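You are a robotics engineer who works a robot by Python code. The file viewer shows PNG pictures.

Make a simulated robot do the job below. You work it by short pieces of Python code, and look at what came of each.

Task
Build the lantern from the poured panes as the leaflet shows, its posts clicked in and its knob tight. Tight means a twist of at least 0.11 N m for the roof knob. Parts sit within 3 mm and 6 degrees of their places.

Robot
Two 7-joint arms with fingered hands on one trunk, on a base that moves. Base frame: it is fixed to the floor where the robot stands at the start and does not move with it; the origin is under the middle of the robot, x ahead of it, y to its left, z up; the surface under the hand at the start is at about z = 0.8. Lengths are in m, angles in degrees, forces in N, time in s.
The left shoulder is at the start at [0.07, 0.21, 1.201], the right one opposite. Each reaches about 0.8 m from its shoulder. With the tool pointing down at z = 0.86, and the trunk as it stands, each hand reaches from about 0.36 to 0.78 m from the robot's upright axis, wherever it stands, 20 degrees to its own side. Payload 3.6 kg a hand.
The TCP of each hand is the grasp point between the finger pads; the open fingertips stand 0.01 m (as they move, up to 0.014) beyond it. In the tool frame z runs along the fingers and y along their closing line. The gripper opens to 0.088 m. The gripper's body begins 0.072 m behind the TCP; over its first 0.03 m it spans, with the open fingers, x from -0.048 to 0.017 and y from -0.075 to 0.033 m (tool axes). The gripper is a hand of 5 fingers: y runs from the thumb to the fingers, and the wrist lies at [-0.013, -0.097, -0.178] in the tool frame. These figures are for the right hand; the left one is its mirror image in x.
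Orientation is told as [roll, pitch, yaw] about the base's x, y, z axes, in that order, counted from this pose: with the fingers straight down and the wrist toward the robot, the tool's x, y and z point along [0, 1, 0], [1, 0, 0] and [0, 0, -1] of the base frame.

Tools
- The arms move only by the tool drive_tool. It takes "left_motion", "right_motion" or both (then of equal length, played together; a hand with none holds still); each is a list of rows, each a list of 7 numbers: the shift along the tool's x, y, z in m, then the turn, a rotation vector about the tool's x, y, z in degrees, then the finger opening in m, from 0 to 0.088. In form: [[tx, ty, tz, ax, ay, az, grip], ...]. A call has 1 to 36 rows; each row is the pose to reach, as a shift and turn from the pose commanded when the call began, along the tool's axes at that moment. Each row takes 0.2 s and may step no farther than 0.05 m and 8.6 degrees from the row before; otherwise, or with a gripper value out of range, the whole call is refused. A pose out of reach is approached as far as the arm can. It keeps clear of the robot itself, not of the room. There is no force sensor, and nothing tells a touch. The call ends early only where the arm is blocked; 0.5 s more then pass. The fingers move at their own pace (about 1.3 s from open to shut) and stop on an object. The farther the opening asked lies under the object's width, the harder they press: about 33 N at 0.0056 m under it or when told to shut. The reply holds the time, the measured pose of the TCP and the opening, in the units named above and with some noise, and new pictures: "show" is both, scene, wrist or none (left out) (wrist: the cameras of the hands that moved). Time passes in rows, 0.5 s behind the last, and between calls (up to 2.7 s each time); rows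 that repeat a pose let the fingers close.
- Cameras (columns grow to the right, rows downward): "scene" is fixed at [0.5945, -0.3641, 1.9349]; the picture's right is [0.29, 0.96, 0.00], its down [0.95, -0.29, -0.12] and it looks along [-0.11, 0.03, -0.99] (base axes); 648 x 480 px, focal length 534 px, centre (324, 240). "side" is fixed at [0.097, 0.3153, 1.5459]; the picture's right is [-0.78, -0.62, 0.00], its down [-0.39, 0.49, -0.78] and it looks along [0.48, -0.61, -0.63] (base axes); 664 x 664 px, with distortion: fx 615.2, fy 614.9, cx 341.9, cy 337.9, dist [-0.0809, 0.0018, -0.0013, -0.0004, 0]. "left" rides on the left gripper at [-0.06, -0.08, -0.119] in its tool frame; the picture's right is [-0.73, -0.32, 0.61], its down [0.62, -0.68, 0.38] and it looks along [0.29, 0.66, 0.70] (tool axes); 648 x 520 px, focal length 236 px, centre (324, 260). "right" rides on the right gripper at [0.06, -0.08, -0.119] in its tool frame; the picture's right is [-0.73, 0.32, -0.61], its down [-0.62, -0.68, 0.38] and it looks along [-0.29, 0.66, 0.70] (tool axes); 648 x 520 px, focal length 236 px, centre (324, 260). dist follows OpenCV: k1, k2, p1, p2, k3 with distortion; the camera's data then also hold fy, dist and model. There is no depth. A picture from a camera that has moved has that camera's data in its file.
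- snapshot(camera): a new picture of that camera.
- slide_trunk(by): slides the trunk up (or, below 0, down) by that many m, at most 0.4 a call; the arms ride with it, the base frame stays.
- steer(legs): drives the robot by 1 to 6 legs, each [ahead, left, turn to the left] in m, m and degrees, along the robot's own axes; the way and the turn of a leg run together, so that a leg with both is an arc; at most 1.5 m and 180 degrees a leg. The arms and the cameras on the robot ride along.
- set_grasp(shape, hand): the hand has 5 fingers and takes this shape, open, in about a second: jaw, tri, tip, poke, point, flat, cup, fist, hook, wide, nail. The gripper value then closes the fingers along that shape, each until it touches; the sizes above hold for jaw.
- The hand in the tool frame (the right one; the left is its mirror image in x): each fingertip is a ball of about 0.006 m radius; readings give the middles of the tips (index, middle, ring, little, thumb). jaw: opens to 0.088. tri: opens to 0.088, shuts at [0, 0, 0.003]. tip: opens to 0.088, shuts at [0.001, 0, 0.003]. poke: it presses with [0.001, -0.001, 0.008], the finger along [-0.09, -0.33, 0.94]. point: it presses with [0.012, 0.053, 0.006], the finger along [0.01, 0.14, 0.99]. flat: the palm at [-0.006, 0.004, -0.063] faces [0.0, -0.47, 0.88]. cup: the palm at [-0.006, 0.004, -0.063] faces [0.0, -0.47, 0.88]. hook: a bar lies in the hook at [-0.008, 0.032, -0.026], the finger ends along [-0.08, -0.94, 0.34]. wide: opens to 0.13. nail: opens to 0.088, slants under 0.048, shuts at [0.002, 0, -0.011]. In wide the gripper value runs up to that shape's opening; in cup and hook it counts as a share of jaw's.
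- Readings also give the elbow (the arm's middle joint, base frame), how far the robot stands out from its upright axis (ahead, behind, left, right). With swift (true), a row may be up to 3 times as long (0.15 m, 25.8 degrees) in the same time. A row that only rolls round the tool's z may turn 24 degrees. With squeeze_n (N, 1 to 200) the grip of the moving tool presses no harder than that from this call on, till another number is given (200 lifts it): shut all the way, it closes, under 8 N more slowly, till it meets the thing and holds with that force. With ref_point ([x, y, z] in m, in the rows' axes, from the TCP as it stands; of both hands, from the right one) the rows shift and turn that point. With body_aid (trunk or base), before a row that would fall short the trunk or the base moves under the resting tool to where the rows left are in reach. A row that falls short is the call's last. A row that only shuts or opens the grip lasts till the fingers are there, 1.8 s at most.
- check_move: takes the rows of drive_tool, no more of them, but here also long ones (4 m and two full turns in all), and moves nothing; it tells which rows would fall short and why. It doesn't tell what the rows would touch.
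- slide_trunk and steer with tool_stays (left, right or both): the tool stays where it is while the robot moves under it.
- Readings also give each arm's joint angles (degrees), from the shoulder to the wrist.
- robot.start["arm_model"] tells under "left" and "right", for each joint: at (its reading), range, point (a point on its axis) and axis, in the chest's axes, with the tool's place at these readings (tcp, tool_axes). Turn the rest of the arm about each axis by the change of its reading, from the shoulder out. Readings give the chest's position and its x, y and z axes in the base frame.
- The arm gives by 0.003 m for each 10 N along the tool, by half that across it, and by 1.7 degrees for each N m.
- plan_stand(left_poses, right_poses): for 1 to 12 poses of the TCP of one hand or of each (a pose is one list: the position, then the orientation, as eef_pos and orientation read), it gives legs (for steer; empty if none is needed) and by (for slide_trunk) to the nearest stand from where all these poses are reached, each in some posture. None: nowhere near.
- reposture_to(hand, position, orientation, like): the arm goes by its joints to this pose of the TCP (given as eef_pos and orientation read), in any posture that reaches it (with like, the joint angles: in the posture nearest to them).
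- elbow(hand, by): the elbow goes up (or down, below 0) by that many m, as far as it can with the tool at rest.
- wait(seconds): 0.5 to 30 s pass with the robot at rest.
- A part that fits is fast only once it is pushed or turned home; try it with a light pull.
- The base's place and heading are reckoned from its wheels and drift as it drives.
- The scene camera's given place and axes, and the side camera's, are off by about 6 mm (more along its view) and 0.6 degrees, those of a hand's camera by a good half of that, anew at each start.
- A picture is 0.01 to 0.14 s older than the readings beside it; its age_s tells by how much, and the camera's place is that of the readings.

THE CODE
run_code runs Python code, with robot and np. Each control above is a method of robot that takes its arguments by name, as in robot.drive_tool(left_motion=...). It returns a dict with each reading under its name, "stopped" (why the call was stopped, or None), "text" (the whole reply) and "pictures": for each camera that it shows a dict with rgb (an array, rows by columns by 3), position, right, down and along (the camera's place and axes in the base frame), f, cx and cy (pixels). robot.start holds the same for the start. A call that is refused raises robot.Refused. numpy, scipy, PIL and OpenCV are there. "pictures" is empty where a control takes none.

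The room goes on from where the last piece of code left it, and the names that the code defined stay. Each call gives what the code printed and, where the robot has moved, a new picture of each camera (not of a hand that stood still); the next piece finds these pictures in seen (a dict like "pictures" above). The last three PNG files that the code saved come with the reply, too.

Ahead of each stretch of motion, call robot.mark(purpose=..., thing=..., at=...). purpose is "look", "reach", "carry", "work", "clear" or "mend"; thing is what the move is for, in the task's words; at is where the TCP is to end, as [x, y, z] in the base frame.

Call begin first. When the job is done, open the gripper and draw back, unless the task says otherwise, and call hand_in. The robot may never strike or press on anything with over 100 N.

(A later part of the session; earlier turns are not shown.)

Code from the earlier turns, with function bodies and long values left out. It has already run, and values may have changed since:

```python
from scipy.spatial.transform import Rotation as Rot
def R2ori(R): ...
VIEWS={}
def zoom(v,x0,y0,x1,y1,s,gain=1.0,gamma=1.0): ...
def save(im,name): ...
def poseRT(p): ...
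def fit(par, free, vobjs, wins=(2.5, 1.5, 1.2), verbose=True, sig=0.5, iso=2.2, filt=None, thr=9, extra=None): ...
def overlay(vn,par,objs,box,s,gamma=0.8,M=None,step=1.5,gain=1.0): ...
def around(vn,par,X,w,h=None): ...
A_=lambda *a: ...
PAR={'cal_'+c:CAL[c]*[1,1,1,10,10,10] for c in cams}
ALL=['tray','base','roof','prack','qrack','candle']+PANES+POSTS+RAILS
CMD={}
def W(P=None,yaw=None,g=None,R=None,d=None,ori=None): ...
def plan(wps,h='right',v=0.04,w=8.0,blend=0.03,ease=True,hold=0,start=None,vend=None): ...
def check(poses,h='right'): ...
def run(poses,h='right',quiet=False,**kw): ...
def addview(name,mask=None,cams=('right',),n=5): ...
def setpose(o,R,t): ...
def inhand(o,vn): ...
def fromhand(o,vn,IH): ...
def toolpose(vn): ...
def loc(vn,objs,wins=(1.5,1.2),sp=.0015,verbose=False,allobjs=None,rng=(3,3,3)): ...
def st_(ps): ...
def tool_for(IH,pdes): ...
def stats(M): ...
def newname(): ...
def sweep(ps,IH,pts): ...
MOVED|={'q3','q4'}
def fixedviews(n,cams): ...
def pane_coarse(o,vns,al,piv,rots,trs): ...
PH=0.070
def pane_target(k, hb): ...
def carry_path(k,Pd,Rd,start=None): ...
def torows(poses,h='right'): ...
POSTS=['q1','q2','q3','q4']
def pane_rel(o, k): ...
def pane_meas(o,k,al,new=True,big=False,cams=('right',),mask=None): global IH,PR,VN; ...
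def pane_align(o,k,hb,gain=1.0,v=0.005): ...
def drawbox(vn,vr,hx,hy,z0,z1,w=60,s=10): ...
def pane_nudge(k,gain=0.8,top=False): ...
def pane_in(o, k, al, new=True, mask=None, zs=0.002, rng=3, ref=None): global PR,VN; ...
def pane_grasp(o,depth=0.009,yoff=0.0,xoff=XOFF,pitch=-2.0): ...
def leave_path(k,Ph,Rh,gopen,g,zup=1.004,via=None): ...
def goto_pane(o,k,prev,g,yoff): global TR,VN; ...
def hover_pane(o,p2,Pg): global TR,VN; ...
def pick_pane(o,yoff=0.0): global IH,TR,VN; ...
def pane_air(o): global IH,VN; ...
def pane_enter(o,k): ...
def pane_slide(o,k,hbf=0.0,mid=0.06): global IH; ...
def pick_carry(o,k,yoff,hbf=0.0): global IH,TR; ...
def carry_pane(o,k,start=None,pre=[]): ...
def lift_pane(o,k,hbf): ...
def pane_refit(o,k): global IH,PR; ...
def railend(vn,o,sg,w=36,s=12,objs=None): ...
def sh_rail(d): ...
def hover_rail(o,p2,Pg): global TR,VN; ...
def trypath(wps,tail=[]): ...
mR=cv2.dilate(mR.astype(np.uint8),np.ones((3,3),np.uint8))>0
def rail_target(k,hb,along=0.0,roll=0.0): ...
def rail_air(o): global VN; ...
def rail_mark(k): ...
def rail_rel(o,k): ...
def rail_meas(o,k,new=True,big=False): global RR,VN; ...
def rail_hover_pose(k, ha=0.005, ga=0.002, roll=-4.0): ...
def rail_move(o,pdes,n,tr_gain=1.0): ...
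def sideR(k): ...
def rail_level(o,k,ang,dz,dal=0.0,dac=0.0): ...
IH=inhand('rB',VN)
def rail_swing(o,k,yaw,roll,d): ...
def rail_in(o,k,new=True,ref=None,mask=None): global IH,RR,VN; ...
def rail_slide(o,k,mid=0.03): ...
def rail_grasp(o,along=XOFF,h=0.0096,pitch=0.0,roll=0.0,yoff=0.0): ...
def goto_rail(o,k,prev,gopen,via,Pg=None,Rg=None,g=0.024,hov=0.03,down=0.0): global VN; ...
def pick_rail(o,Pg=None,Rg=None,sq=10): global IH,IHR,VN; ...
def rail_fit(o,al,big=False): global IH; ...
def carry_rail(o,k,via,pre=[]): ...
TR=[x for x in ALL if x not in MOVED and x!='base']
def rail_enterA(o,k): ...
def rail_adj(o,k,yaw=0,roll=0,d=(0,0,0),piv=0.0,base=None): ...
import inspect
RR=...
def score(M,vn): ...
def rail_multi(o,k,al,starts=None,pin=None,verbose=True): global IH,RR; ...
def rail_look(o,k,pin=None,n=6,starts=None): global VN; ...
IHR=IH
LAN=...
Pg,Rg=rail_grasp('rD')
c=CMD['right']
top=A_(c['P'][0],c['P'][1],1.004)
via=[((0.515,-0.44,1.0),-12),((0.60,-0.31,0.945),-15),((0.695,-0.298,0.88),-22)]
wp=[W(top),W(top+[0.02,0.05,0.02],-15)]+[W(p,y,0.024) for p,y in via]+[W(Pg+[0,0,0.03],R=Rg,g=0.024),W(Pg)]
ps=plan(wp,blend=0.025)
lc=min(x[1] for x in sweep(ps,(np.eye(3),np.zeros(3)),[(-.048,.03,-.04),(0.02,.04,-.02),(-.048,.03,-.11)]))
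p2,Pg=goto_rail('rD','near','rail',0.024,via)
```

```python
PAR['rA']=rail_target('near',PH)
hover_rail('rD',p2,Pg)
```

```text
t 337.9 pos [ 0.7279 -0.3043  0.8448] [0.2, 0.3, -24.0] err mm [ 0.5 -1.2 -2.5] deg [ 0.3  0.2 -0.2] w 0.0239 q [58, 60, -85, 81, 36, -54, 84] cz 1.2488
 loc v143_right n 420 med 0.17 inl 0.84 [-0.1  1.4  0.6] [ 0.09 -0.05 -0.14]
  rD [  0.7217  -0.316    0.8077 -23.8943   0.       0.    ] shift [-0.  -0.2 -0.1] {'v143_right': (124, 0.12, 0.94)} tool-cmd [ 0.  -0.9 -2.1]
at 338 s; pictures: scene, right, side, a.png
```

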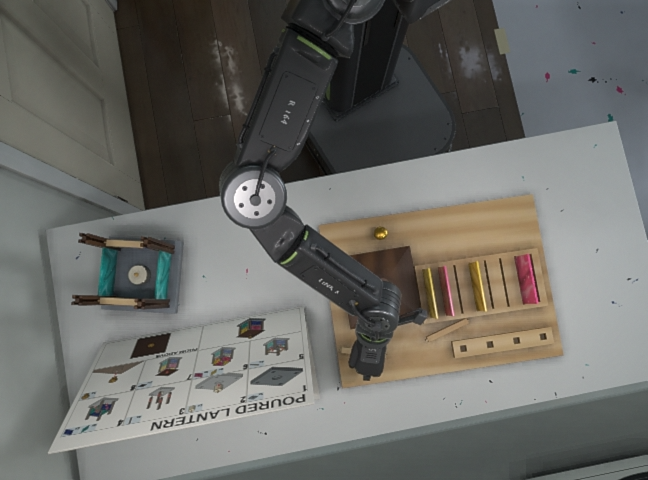

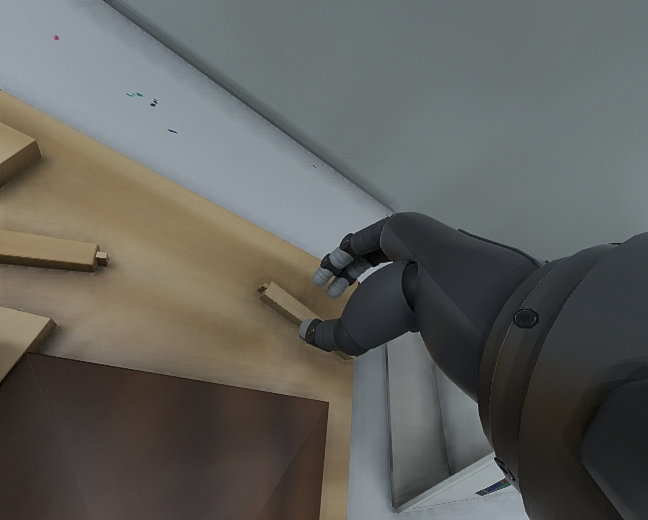

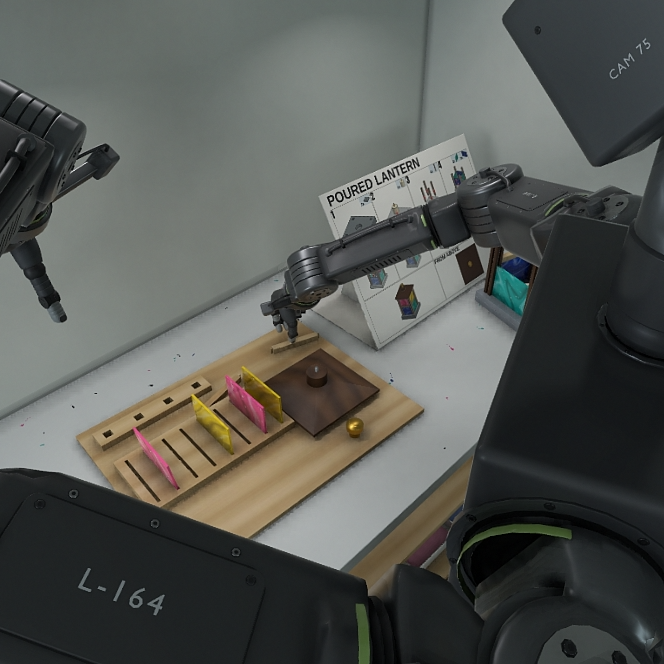

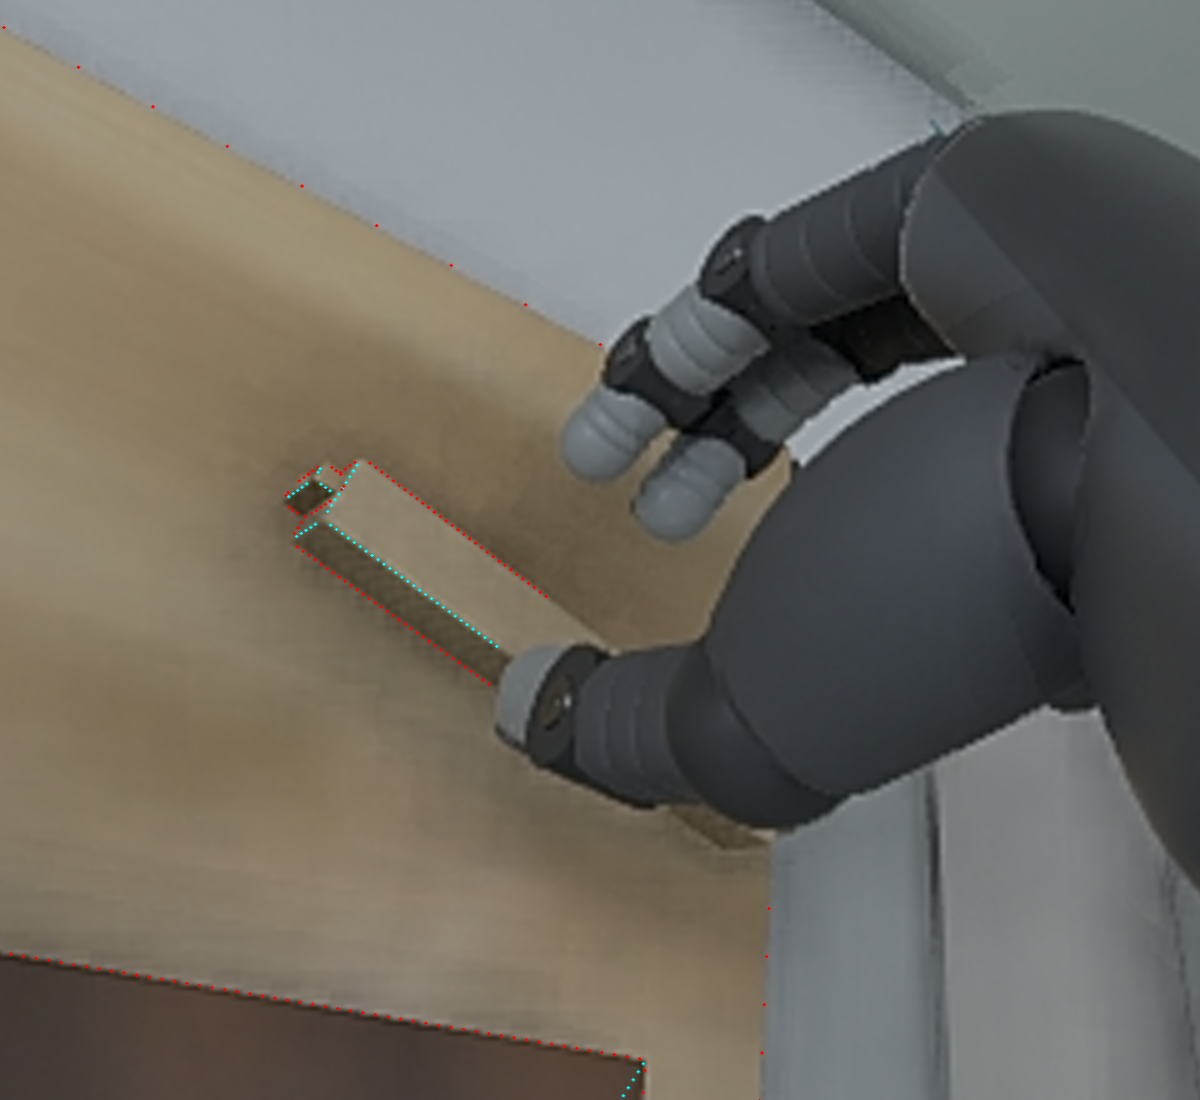

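```python
pick_rail('rD',sq=13)
print('yaw %.1f roll %.1f'%(np.degrees(IH[0][1,1]),np.degrees(IH[0][0,2])))
```

```text
t 340.5 pos [ 0.7269 -0.3005  0.8186] [0.3, 0.0, -23.9] err mm [-0.9  2.9  1.1] deg [ 0.3 -0.1 -0. ] w 0.0052 q [55, 57, -85, 77, 33, -51, 86] cz 1.2502
 loc v144_right n 367 med 0.14 inl 0.84 [-1.2 -0.1 -1.3] [-0.05  0.06  0.03]
  rD [  0.7198  -0.3155   0.8077 -22.3253   0.0684  -1.3445] inhand [-15.1  -1.9  11.1] {'v144_right': (135, 0.12, 0.9)} tool-cmd [-0.3  1.   1.3] [[8.1, 7.1, 3.5], [-7.7, 7.5, 3.5], [-1.0, -11.9, 3.5]]
yaw -1.6 roll 0.2
at 341 s; pictures: scene, right, side, a.png
```

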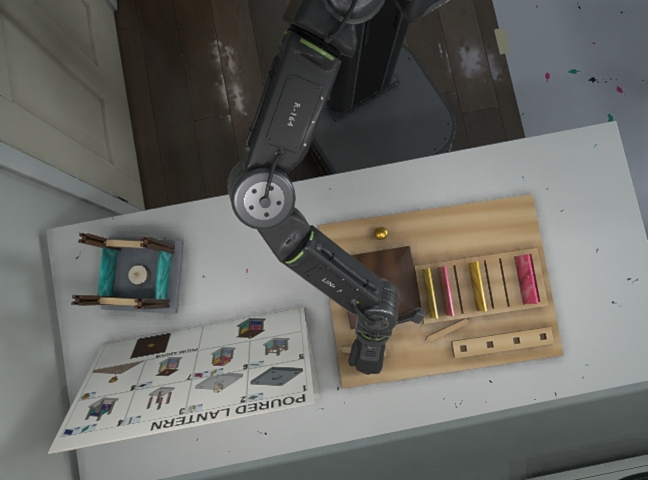

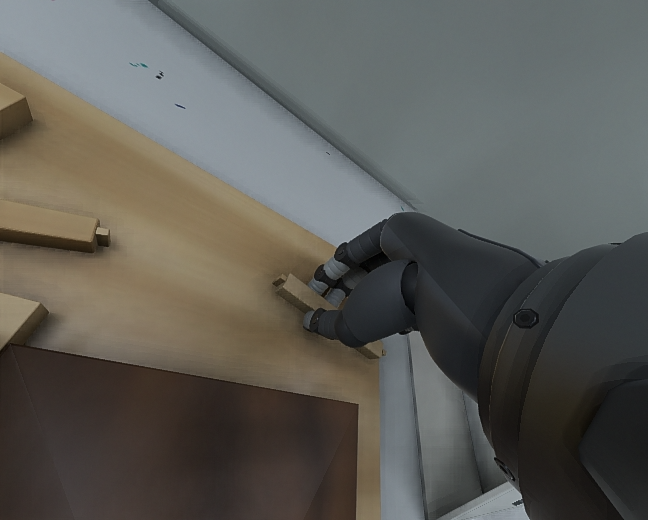

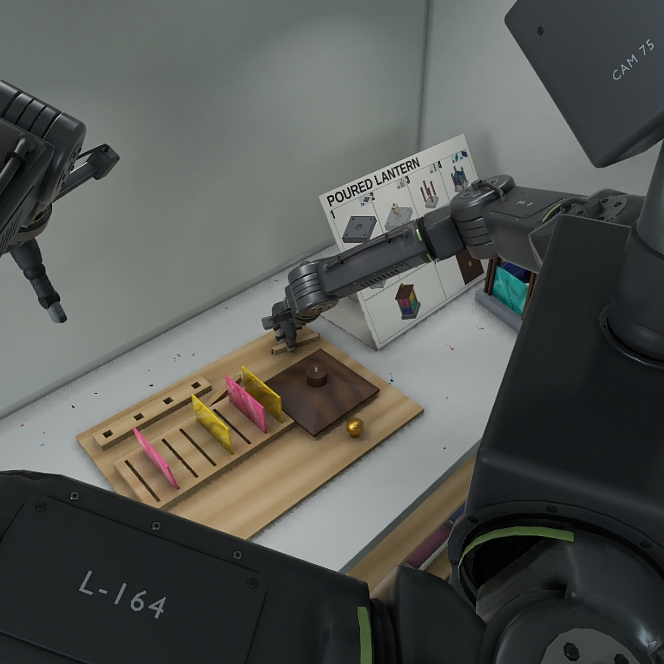

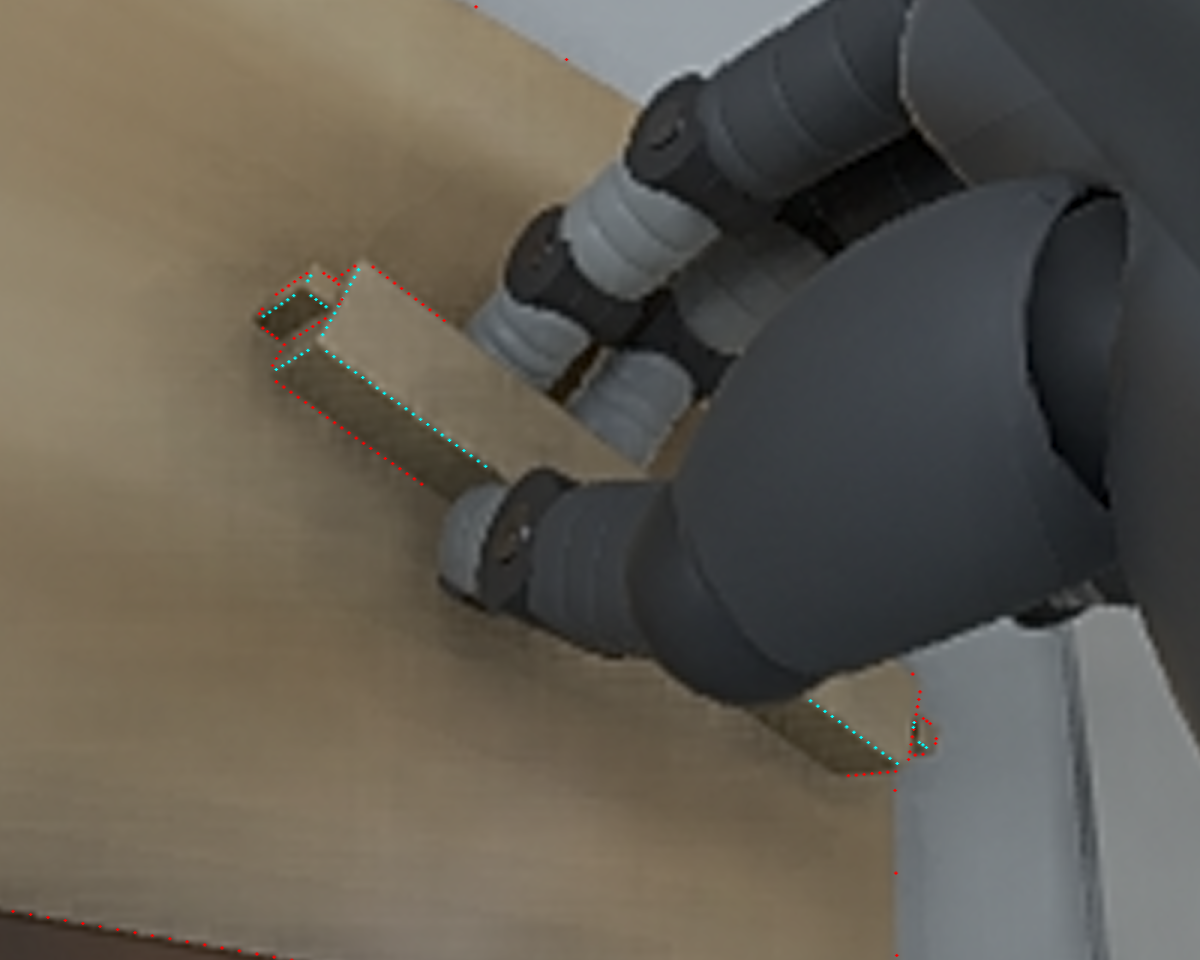

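```python
def carry_rail(o,k,via,pre=[],go=True):
    st=st_(pre) if pre else None
    Pd,Rd=tool_for(IH,rail_hover_pose(k,0.006,0.002,-4.0))
    p2=plan([W(p,y) for p,y in via]+[W(Pd+[0.008,0.025,0.018],R=Rd),W(Pd,R=Rd)],blend=0.025,start=st); ps=pre+p2
    tail=plan([W(d=[0,0,-0.095])],start=st_(p2),v=0.1,ease=False)
    txt=check((ps if len(ps)<33 else ps[::2])+tail); print(len(ps),txt.split('\n')[0]); assert txt.startswith('every')
    lc=min(x[1] for x in sweep(p2,IH,[(0,.05,0),(0,-.05,0)])); lh=min(x[1] for x in sweep(p2,(np.eye(3),np.zeros(3)),[(-.048,.03,-.04),(0.02,.04,-.02),(-.048,.03,-.11),(.06,-.08,-.119)]))
    print('leaflet',round(lc,3),round(lh,3)); assert min(lc,lh)>0.035
    if go: run(ps); rail_look(o,k)
MOVED.add('rD'); TR=[x for x in ALL if x not in MOVED and x!='base']
c=CMD['right']['P'].copy()
pre=plan([W(d=[0,0,0.012])],v=0.008,ease=False)
via=[(c+[-0.012,0.003,0.06],-24),((0.60,-0.315,0.955),-35),((0.505,-0.45,1.025),-68),((0.455,-0.62,1.04),-98)]
carry_rail('rD','right',via,pre,go=False)
rail_mark('right'); carry_rail('rD','right',via,pre)
```

```text
22 right hand would fall short: row 9, 10, 11, 12, 13, 14, 15, 16, 17, 18, 19, 20, 21 (row 9: joint 6 at its end (1 is at the shoulder); short by 0.014 m and 3.0 degrees; another posture of the arm reaches the last pose; with body_aid the robot looks for a place from which the rows are in reach)
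Traceback (most recent call last):
  File "code198", line 14, in <module>
    carry_rail('rD','right',via,pre,go=False)
    ~~~~~~~~~~^^^^^^^^^^^^^^^^^^^^^^^^^^^^^^^
  File "code198", line 6, in carry_rail
    txt=check((ps if len(ps)<33 else ps[::2])+tail); print(len(ps),txt.split('\n')[0]); assert txt.startswith('every')
                                                                                               ~~~~~~~~~~~~~~^^^^^^^^^
AssertionError
at 341 s; pictures: scene, side
```

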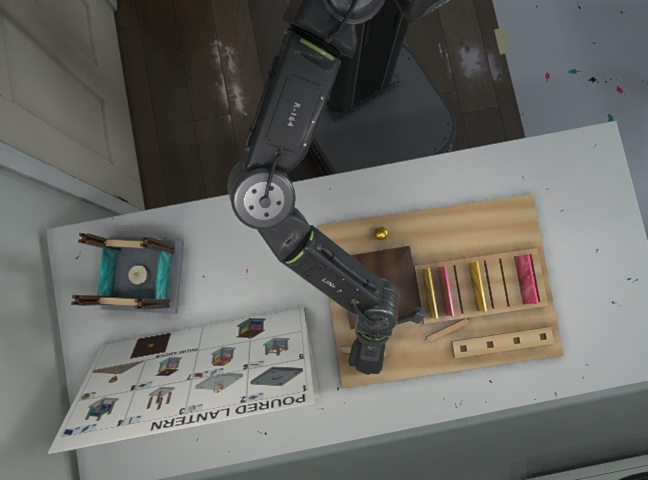

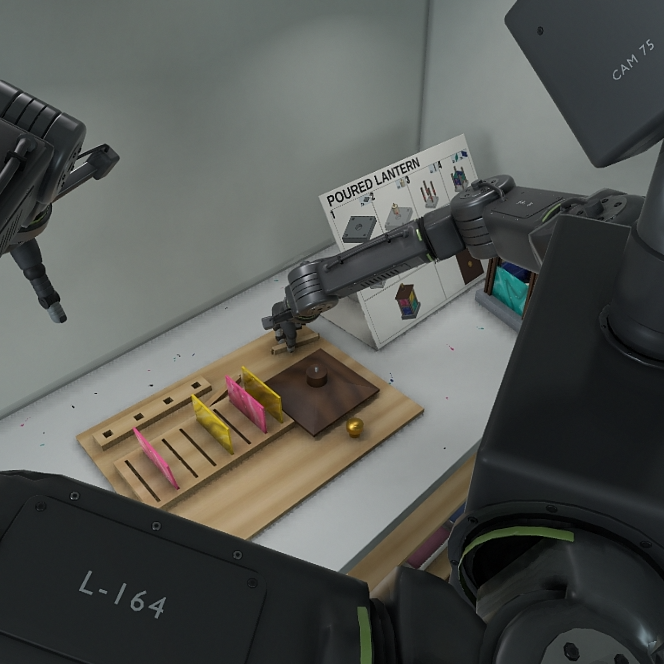

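```python
for via in [[(c+[-0.012,0.003,0.06],-22),((0.60,-0.315,0.955),-15),((0.51,-0.45,1.015),-20),((0.455,-0.62,1.035),-55)],
            [(c+[-0.012,0.003,0.06],-22),((0.60,-0.315,0.955),-20),((0.51,-0.45,1.015),-35),((0.455,-0.62,1.035),-75)],
            [(c+[-0.012,0.003,0.06],-22),((0.60,-0.315,0.955),-22),((0.51,-0.45,1.015),-45),((0.455,-0.62,1.035),-85)]]:
    try: carry_rail('rD','right',via,pre,go=False)
    except AssertionError: pass
```

```text
26 every row is in reach
leaflet 0.049 0.059
24 every row is in reach
leaflet 0.049 0.058
22 every row is in reach
leaflet 0.049 0.057
at 341 s; pictures: scene, side
```

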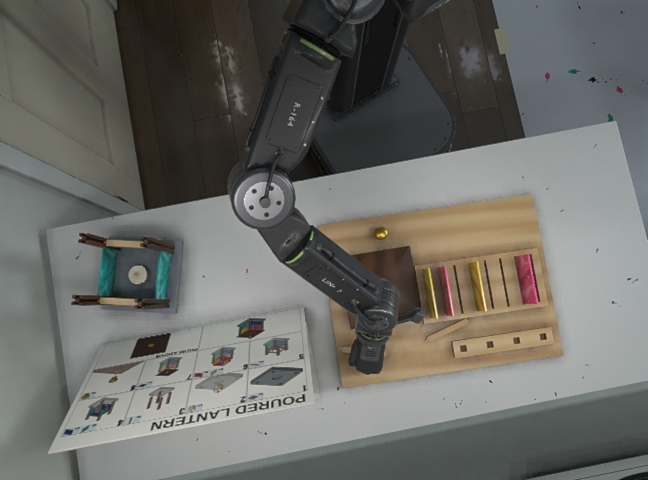

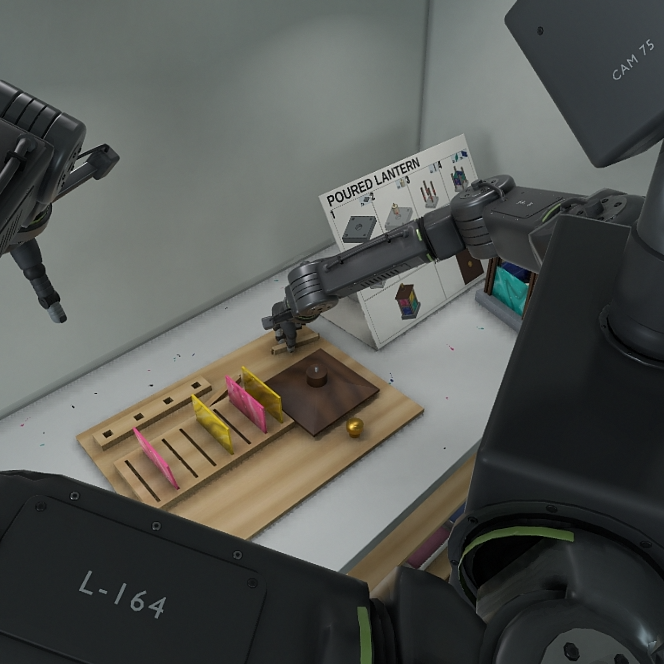

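```python
def carry_rail(o,k,via,pre=[],go=True,ha=0.008):
    st=st_(pre) if pre else None
    Pd,Rd=tool_for(IH,rail_hover_pose(k,ha,0.002,-4.0))
    p2=plan([W(p,y) for p,y in via]+[W(Pd+[0.008,0.025,0.018],R=Rd),W(Pd,R=Rd)],blend=0.025,start=st); ps=pre+p2
    tail=plan([W(d=[0,0,-0.095])],start=st_(p2),v=0.1,ease=False)
    txt=check((ps if len(ps)<33 else ps[::2])+tail); print(len(ps),txt.split('\n')[0]); assert txt.startswith('every')
    lc=min(x[1] for x in sweep(p2,IH,[(0,.05,0),(0,-.05,0)])); lh=min(x[1] for x in sweep(p2,(np.eye(3),np.zeros(3)),[(-.048,.03,-.04),(0.02,.04,-.02),(-.048,.03,-.11),(.06,-.08,-.119)]))
    print('leaflet',round(lc,3),round(lh,3)); assert min(lc,lh)>0.035
    if go: run(ps); rail_look(o,k)
via=[(c+[-0.012,0.003,0.06],-22),((0.60,-0.315,0.955),-20),((0.51,-0.45,1.015),-38),((0.455,-0.62,1.035),-80)]
rail_mark('right'); carry_rail('rD','right',via,pre)
```

```text
23 every row is in reach
leaflet 0.048 0.057
t 345.9 pos [ 0.4331 -0.7654  0.9997] [-3.8, 1.1, -111.9] err mm [ 0.2 -0.1 -1.8] deg [-0.1  0.  -0.2] w 0.0038 q [44, 105, -79, 64, 77, -68, 96] cz 1.2518
 loc v145_right n 1411 med 0.16 inl 0.84 [0.2 0.7 0.2] [-0.   -0.09 -0.14]
    98 (131, 0.12, 0.85) ca -0.9 cb 0.6 ga 2.7 gb -0.6 za 160.0 zb 168.9 tilt -0.3 roll 5.6
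    97 (130, 0.12, 0.85) ca -1.0 cb 0.6 ga 2.7 gb -0.6 za 160.1 zb 168.9 tilt -0.2 roll 5.6
    97 (131, 0.13, 0.85) ca -1.1 cb 0.7 ga 2.7 gb -0.5 za 160.2 zb 168.8 tilt -0.2 roll 5.5
    96 (129, 0.12, 0.85) ca -0.9 cb 0.6 ga 2.7 gb -0.6 za 160.0 zb 168.9 tilt -0.3 roll 5.6
   inhand [-15.2  -0.8  11.8] yaw -2.6 roll 1.9
   tool-cmd [ 0.   1.3 -2. ]
at 346 s; pictures: scene, right, side, b.png
```

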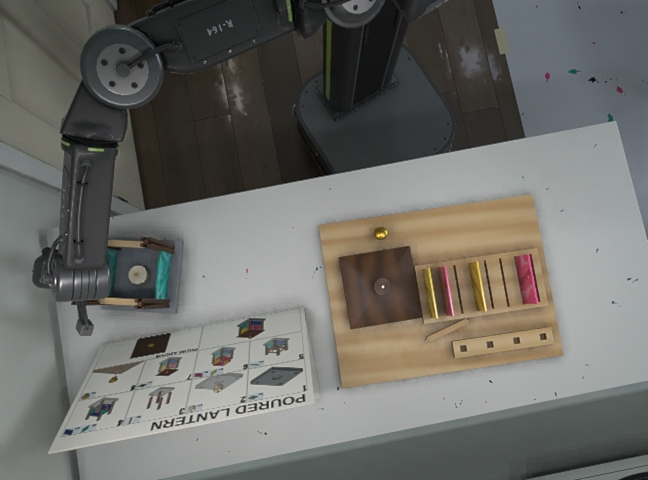

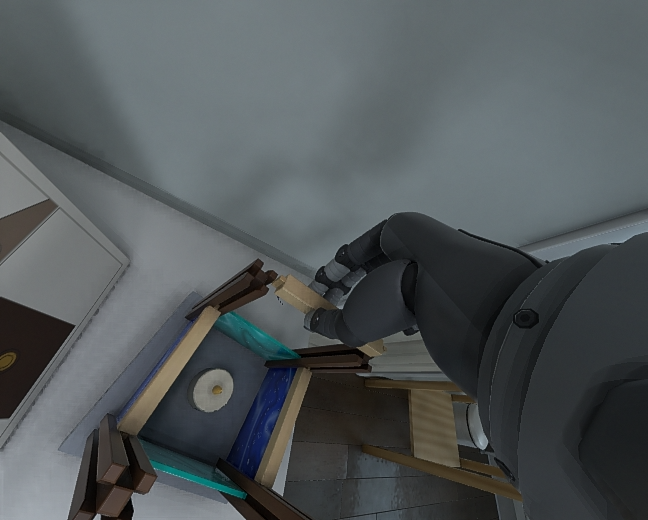

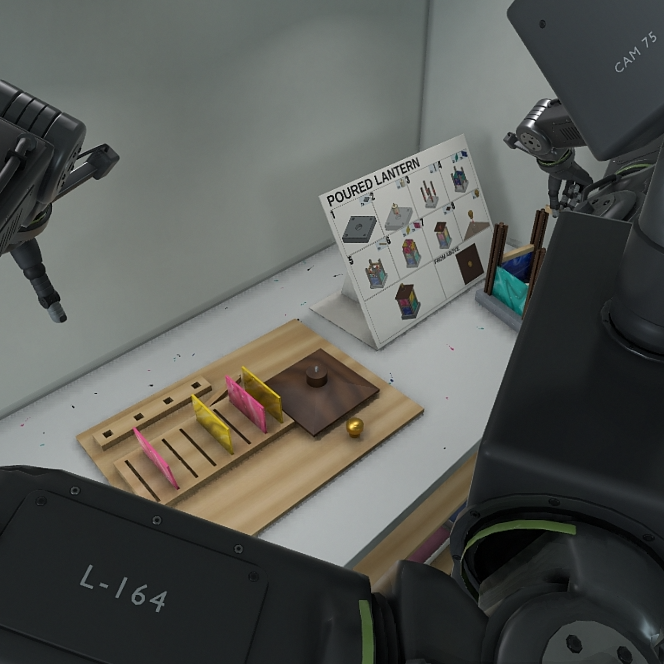

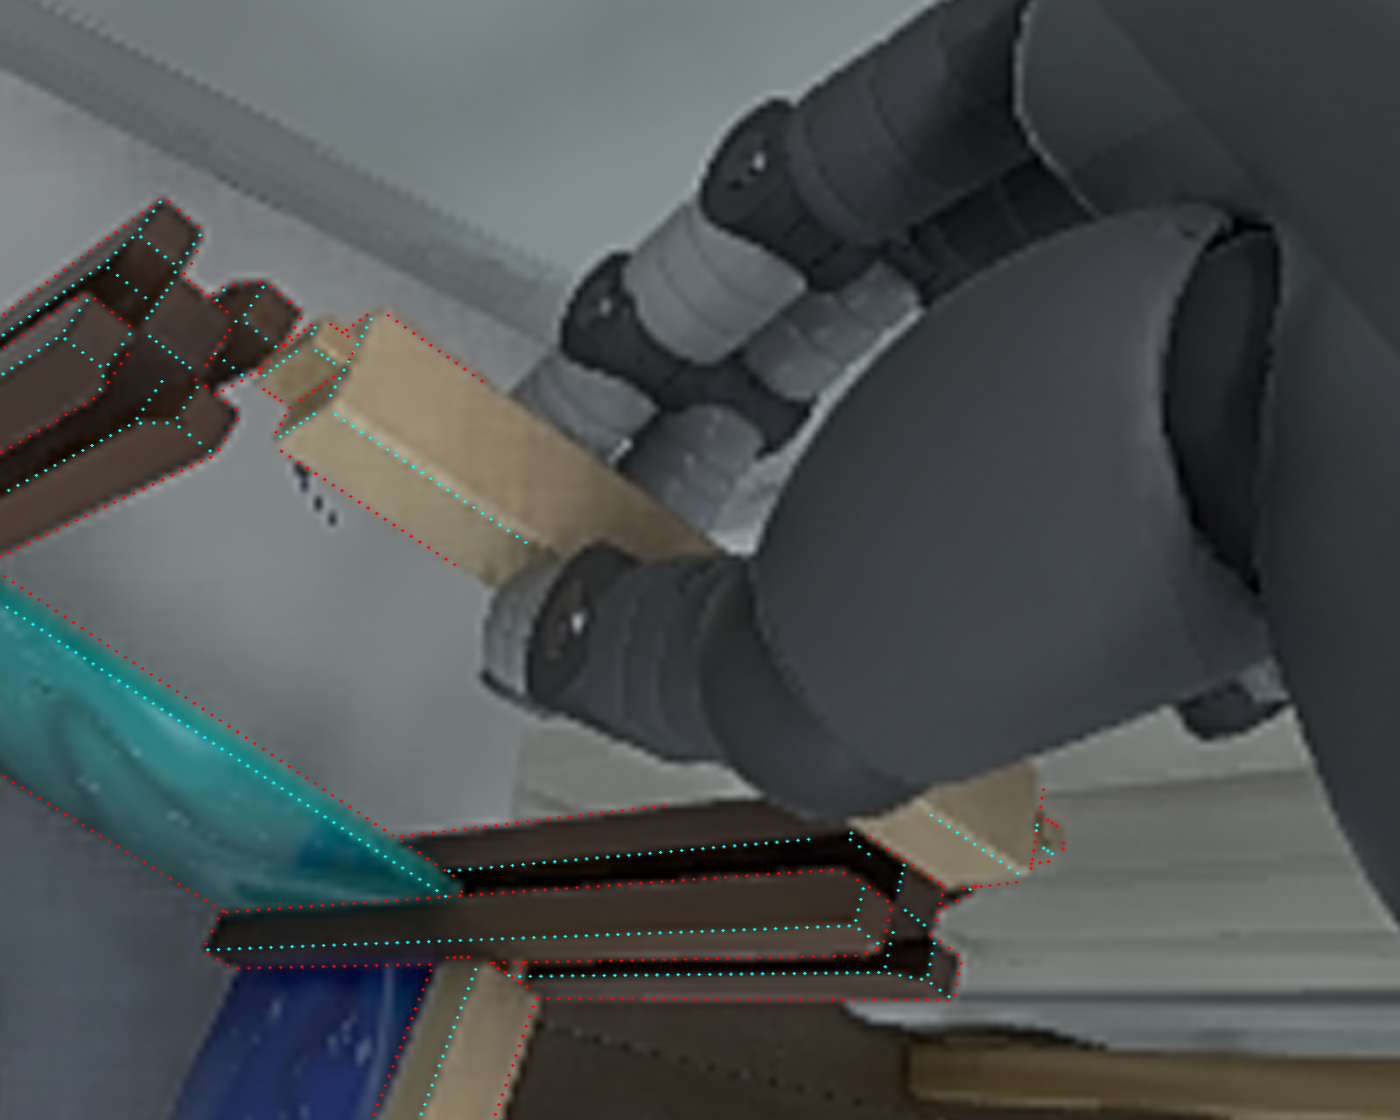

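```python
n=newname(); addview(n,mR,('right','scene','side'),n=10); VN=n+'_right'; vs=fixedviews(n,['scene','side'])
o='rD';k='right'
loc(VN,['base']+POSTS,allobjs=LAN+[o]); rail_multi(o,k,LAN)
for v_ in vs: loc(v_,['base']+POSTS,allobjs=LAN+[o])
X=PAR[o][:3]; bd=around(vs[1],PAR,X,70,60)
save(np.hstack([overlay(vs[1],PAR,LAN+[o],bd,10),zoom(VIEWS[vs[1]],*bd,10,gamma=0.8)]),'c.png')
save(overlay(VN,PAR,LAN+[o],(40,230,420,520),4),'a.png')
```

```text
loc v146_right n 1405 med 0.16 inl 0.84 [0.2 0.7 0.2] [-0.   -0.09 -0.14]
    99 (128, 0.11, 0.87) ca -0.7 cb 0.6 ga 2.9 gb -0.7 za 159.6 zb 168.8 tilt -0.2 roll 5.8
    97 (130, 0.12, 0.85) ca -0.9 cb 0.7 ga 2.8 gb -0.7 za 159.8 zb 168.7 tilt -0.2 roll 5.6
    97 (131, 0.12, 0.84) ca -0.8 cb 0.7 ga 2.8 gb -0.7 za 159.8 zb 168.8 tilt -0.2 roll 5.7
    96 (127, 0.12, 0.86) ca -0.7 cb 0.7 ga 2.9 gb -0.7 za 159.6 zb 168.7 tilt -0.3 roll 5.8
   inhand [-15.3  -0.7  12. ] yaw -2.5 roll 2.1
 loc v146_scene n 436 med 0.20 inl 0.84 [ 0.7 -0.5 -0. ] [ 0.01 -0.03 -0.07]
 loc v146_side n 555 med 0.15 inl 0.87 [ 0.8  0.2 -0.5] [-0.02 -0.02 -0.08]
at 346 s; pictures: c.png, a.png
```

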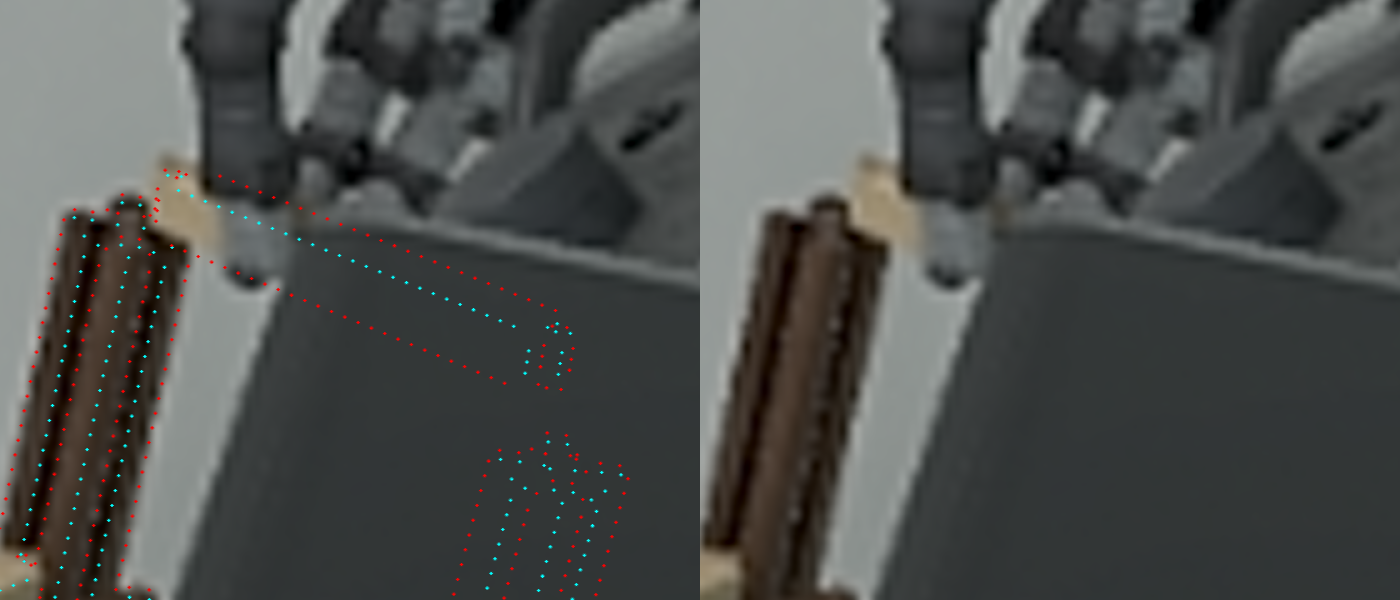

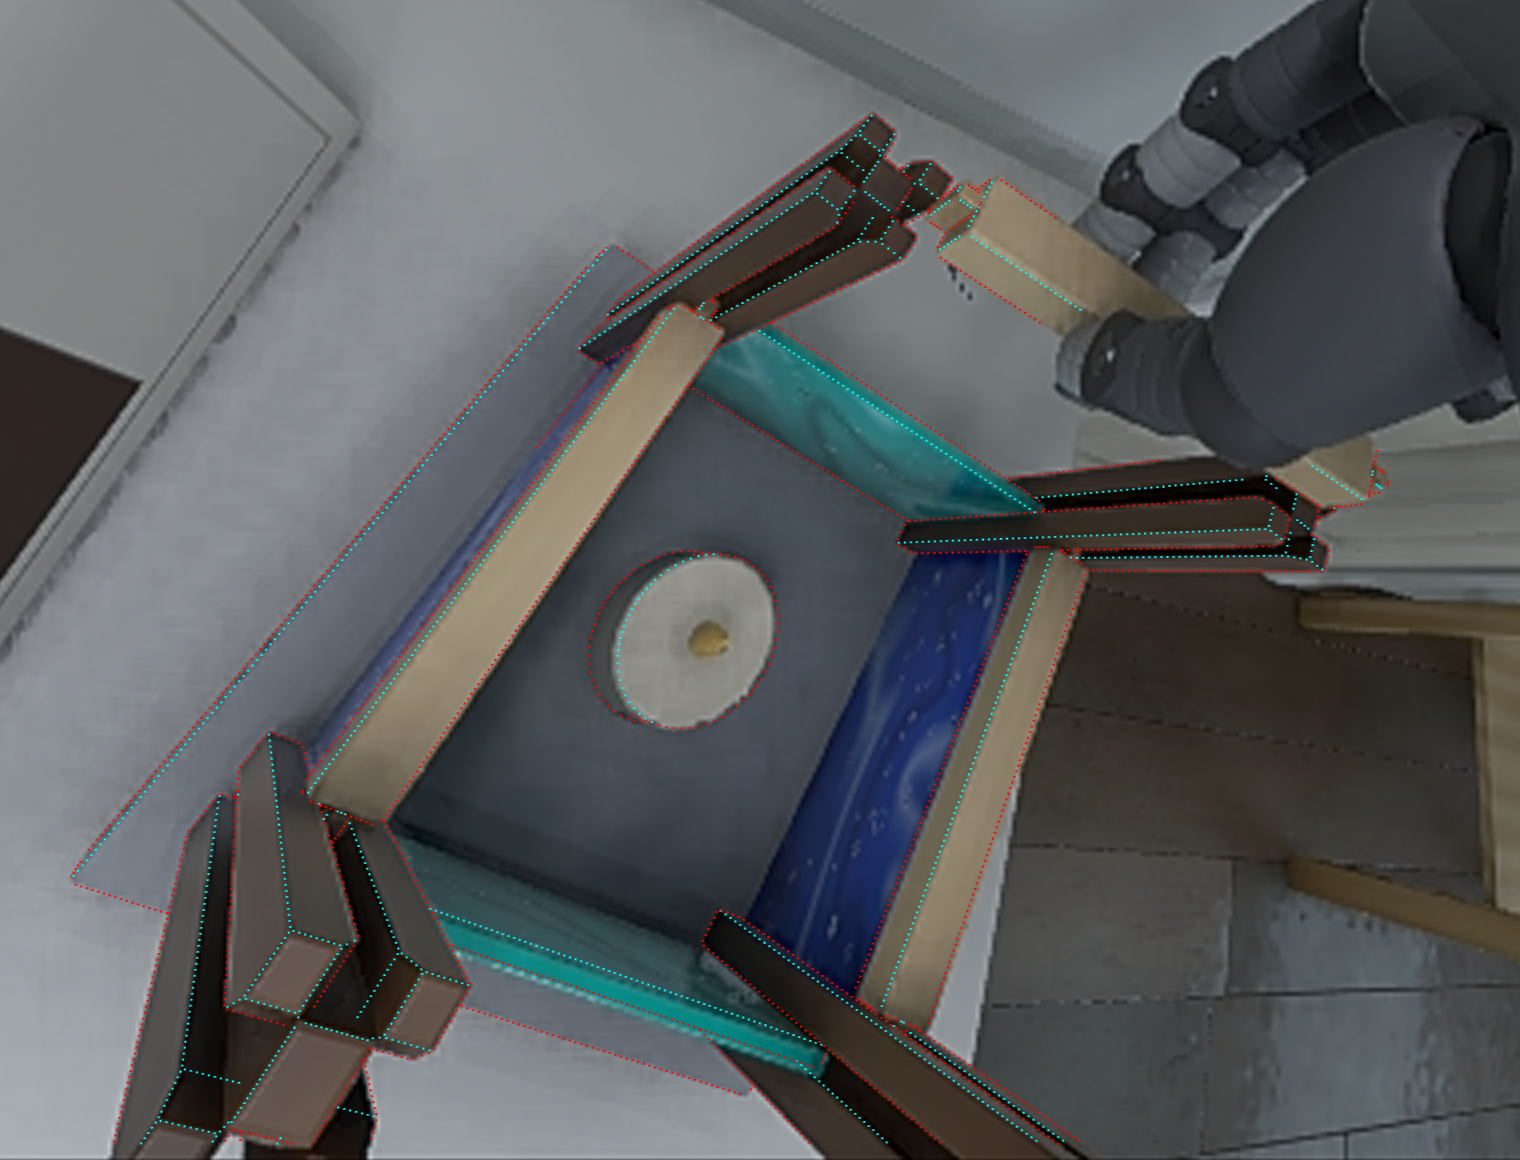

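```python
def rail_prior(o,k,al,zsd=0.0002,rsd=0.3,dz=0.0):
    global IH,RR
    Pt,Rt=toolpose(VN); rl=lambda Ri:np.degrees(Ri[0,2]); res=[]
    def ex(par):
        Rp,tp=poseRT(par[o]); Ri=Rt.T@Rp; ti=Rt.T@(tp-Pt)
        z0=(ti-Ri[:,1]*(ti[0]/Ri[0,1]))[2]; zr=(IHR[1]-IHR[0][:,1]*(IHR[1][0]/IHR[0][0,1]))[2]
        return [(z0-zr-dz)/zsd,(rl(Ri)-rl(IHR[0]))/rsd]
    for yw in (-3,-1.5,0,1.5,3):
        for dx in (-.8,0,.8):
            fromhand(o,VN,IHR); Rp0,tp0=poseRT(PAR[o]); piv=Pt+Rt@A_(0,0,.004)
            D=Rot.from_rotvec(Rp0@np.radians([0,0,yw])).as_matrix(); setpose(o,D@Rp0,D@(tp0-piv)+piv+Rp0@A_(dx,0,0)*1e-3)
            M,SD=fit(PAR,{o:(range(6),None,[.002,.002,.002,3,3,4])},{VN:([o],al+[o])},wins=(2,1.5,1.2,1.2),verbose=False,thr=5,iso=1.5,extra=ex)
            res.append((score(M,VN),PAR[o].copy(),stats(M)[VN],rail_rel(o,k)))
    res.sort(key=lambda r:-r[0])
    for r in res[:3]: print('    %.0f'%r[0],r[2],' '.join('%s %.1f'%kv for kv in r[3].items()))
    PAR[o]=res[0][1]; RR=res[0][3]; IH=inhand(o,VN); print('   inhand',np.round(IH[1]*1000,1),'yaw %.1f roll %.1f'%(np.degrees(IH[0][1,1]),np.degrees(IH[0][0,2])))
rail_prior(o,k,LAN,0.0001,0.1)
save(np.hstack([overlay(vs[1],PAR,LAN+[o],bd,10),zoom(VIEWS[vs[1]],*bd,10,gamma=0.8)]),'c.png')
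save(overlay(VN,PAR,LAN+[o],(235,230,435,390),7),'b.png')
```

```text
102 (140, 0.13, 0.84) ca -2.3 cb 0.6 ga 2.0 gb -0.1 za 162.2 zb 167.9 tilt 5.2 roll 3.8
    92 (138, 0.2, 0.83) ca -1.9 cb 0.9 ga 1.9 gb 0.0 za 162.0 zb 168.3 tilt -0.7 roll 4.0
    92 (138, 0.2, 0.83) ca -1.9 cb 0.9 ga 2.0 gb -0.0 za 162.0 zb 168.3 tilt -0.7 roll 4.0
   inhand [-14.6  -1.5  11.2] yaw -3.5 roll 0.2
at 346 s; pictures: c.png, b.png
```

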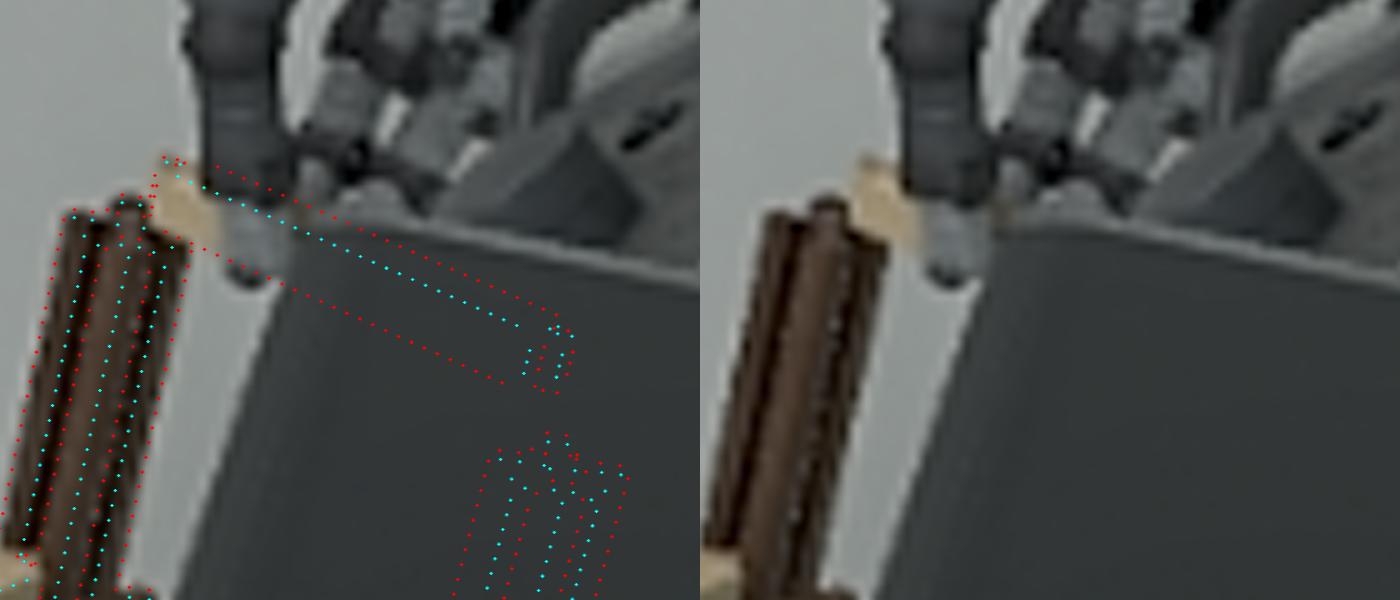

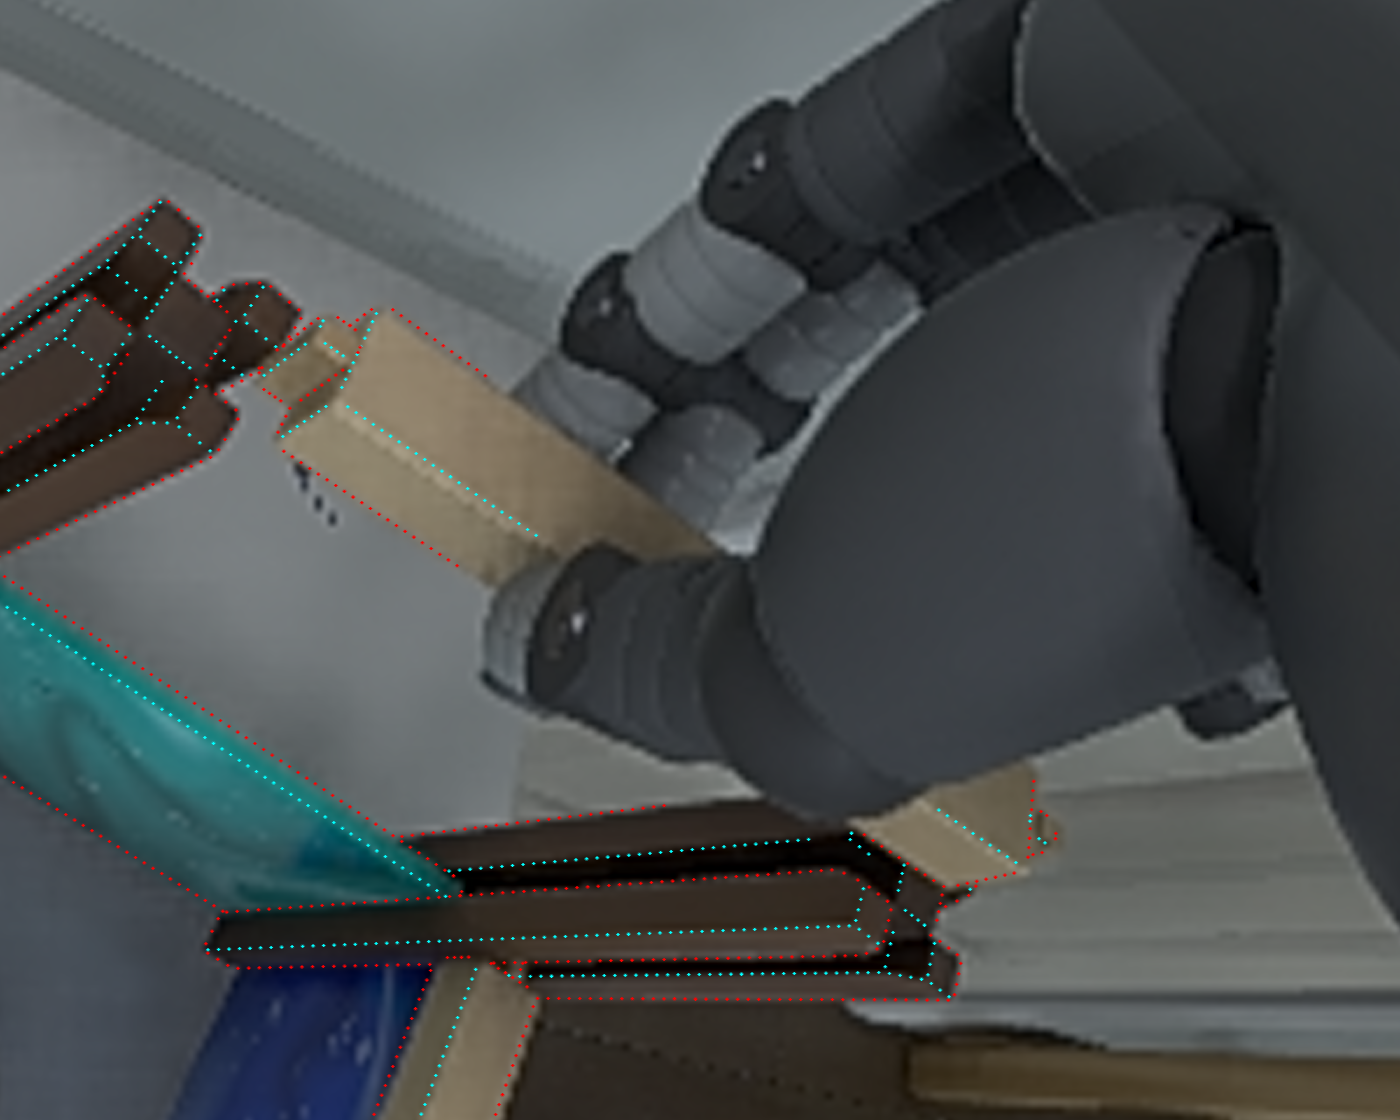

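```python
def rail_look2(o,k,n=6,side=False,zsd=0.00015,rsd=0.15):
    global VN
    nm=newname(); addview(nm,mR,('right','side') if side else ('right',),n=n); VN=nm+'_right'
    fromhand(o,VN,IH); loc(VN,['base']+POSTS,allobjs=LAN+[o]); rail_prior(o,k,LAN,zsd,rsd)
    print('   tool-cmd',np.round((toolpose(VN)[0]-CMD['right']['P'])*1000,1))
    save(overlay(VN,PAR,LAN+[o],(235,230,435,390),7),'b.png')
    if side:
        v_=fixedviews(nm,['side'])[0]; loc(v_,['base']+POSTS,allobjs=LAN+[o]); bd=around(v_,PAR,PAR[o][:3],70,60)
        save(np.hstack([overlay(v_,PAR,LAN+[o],bd,10),zoom(VIEWS[v_],*bd,10,gamma=0.8)]),'c.png')
src=inspect.getsource(rail_prior).replace("[.002,.002,.002,3,3,4]","[.002,.002,.002,3,3,4]").replace("return [(z0-zr-dz)/zsd,(rl(Ri)-rl(IHR[0]))/rsd]","return [(z0-zr-dz)/zsd,(rl(Ri)-rl(IHR[0]))/rsd,np.degrees(Ri[1,2]-IHR[0][1,2])/0.8]")
exec(src)
rail_prior(o,k,LAN,0.0001,0.1)
w1=rail_adj(o,k,yaw=-1.8,d=(0.5,0.8,-3.0))
run(plan([w1],v=0.003,w=1.5,ease=False)); rail_look2(o,k,side=True)
```

```text
92 (139, 0.2, 0.83) ca -2.0 cb 0.9 ga 2.0 gb -0.0 za 162.0 zb 168.2 tilt -0.3 roll 4.0
    92 (139, 0.2, 0.83) ca -2.0 cb 0.9 ga 2.0 gb -0.0 za 162.0 zb 168.2 tilt -0.3 roll 4.0
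    92 (135, 0.2, 0.85) ca -2.0 cb 0.9 ga 1.9 gb 0.0 za 162.0 zb 168.2 tilt -0.3 roll 4.0
   inhand [-14.6  -1.3  11.1] yaw -3.4 roll 0.2
t 346.8 pos [ 0.434  -0.7675  0.9977] [-4.0, 1.3, -113.4] err mm [ 0.8 -1.  -0.8] deg [0.2 0.1 0.1] w 0.0038 q [44, 104, -79, 62, 78, -69, 97] cz 1.2518
 loc v147_right n 1385 med 0.17 inl 0.83 [0.8 1.7 0. ] [ 0.06 -0.1  -0.07]
    91 (135, 0.19, 0.83) ca 0.9 cb 1.3 ga 1.3 gb 0.6 za 158.6 zb 165.1 tilt -0.2 roll 4.1
    89 (136, 0.21, 0.83) ca 0.9 cb 1.3 ga 1.3 gb 0.6 za 158.6 zb 165.1 tilt -0.2 roll 4.1
    89 (139, 0.21, 0.81) ca 0.9 cb 1.3 ga 1.3 gb 0.6 za 158.6 zb 165.2 tilt -0.2 roll 4.1
   inhand [-14.7  -1.3  11.1] yaw -3.4 roll 0.2
   tool-cmd [-0.4  0.3 -2.3]
 loc v147_side n 555 med 0.15 inl 0.86 [ 0.8  0.2 -0.4] [-0.02 -0.02 -0.08]
at 347 s; pictures: scene, right, side, b.png, c.png
```

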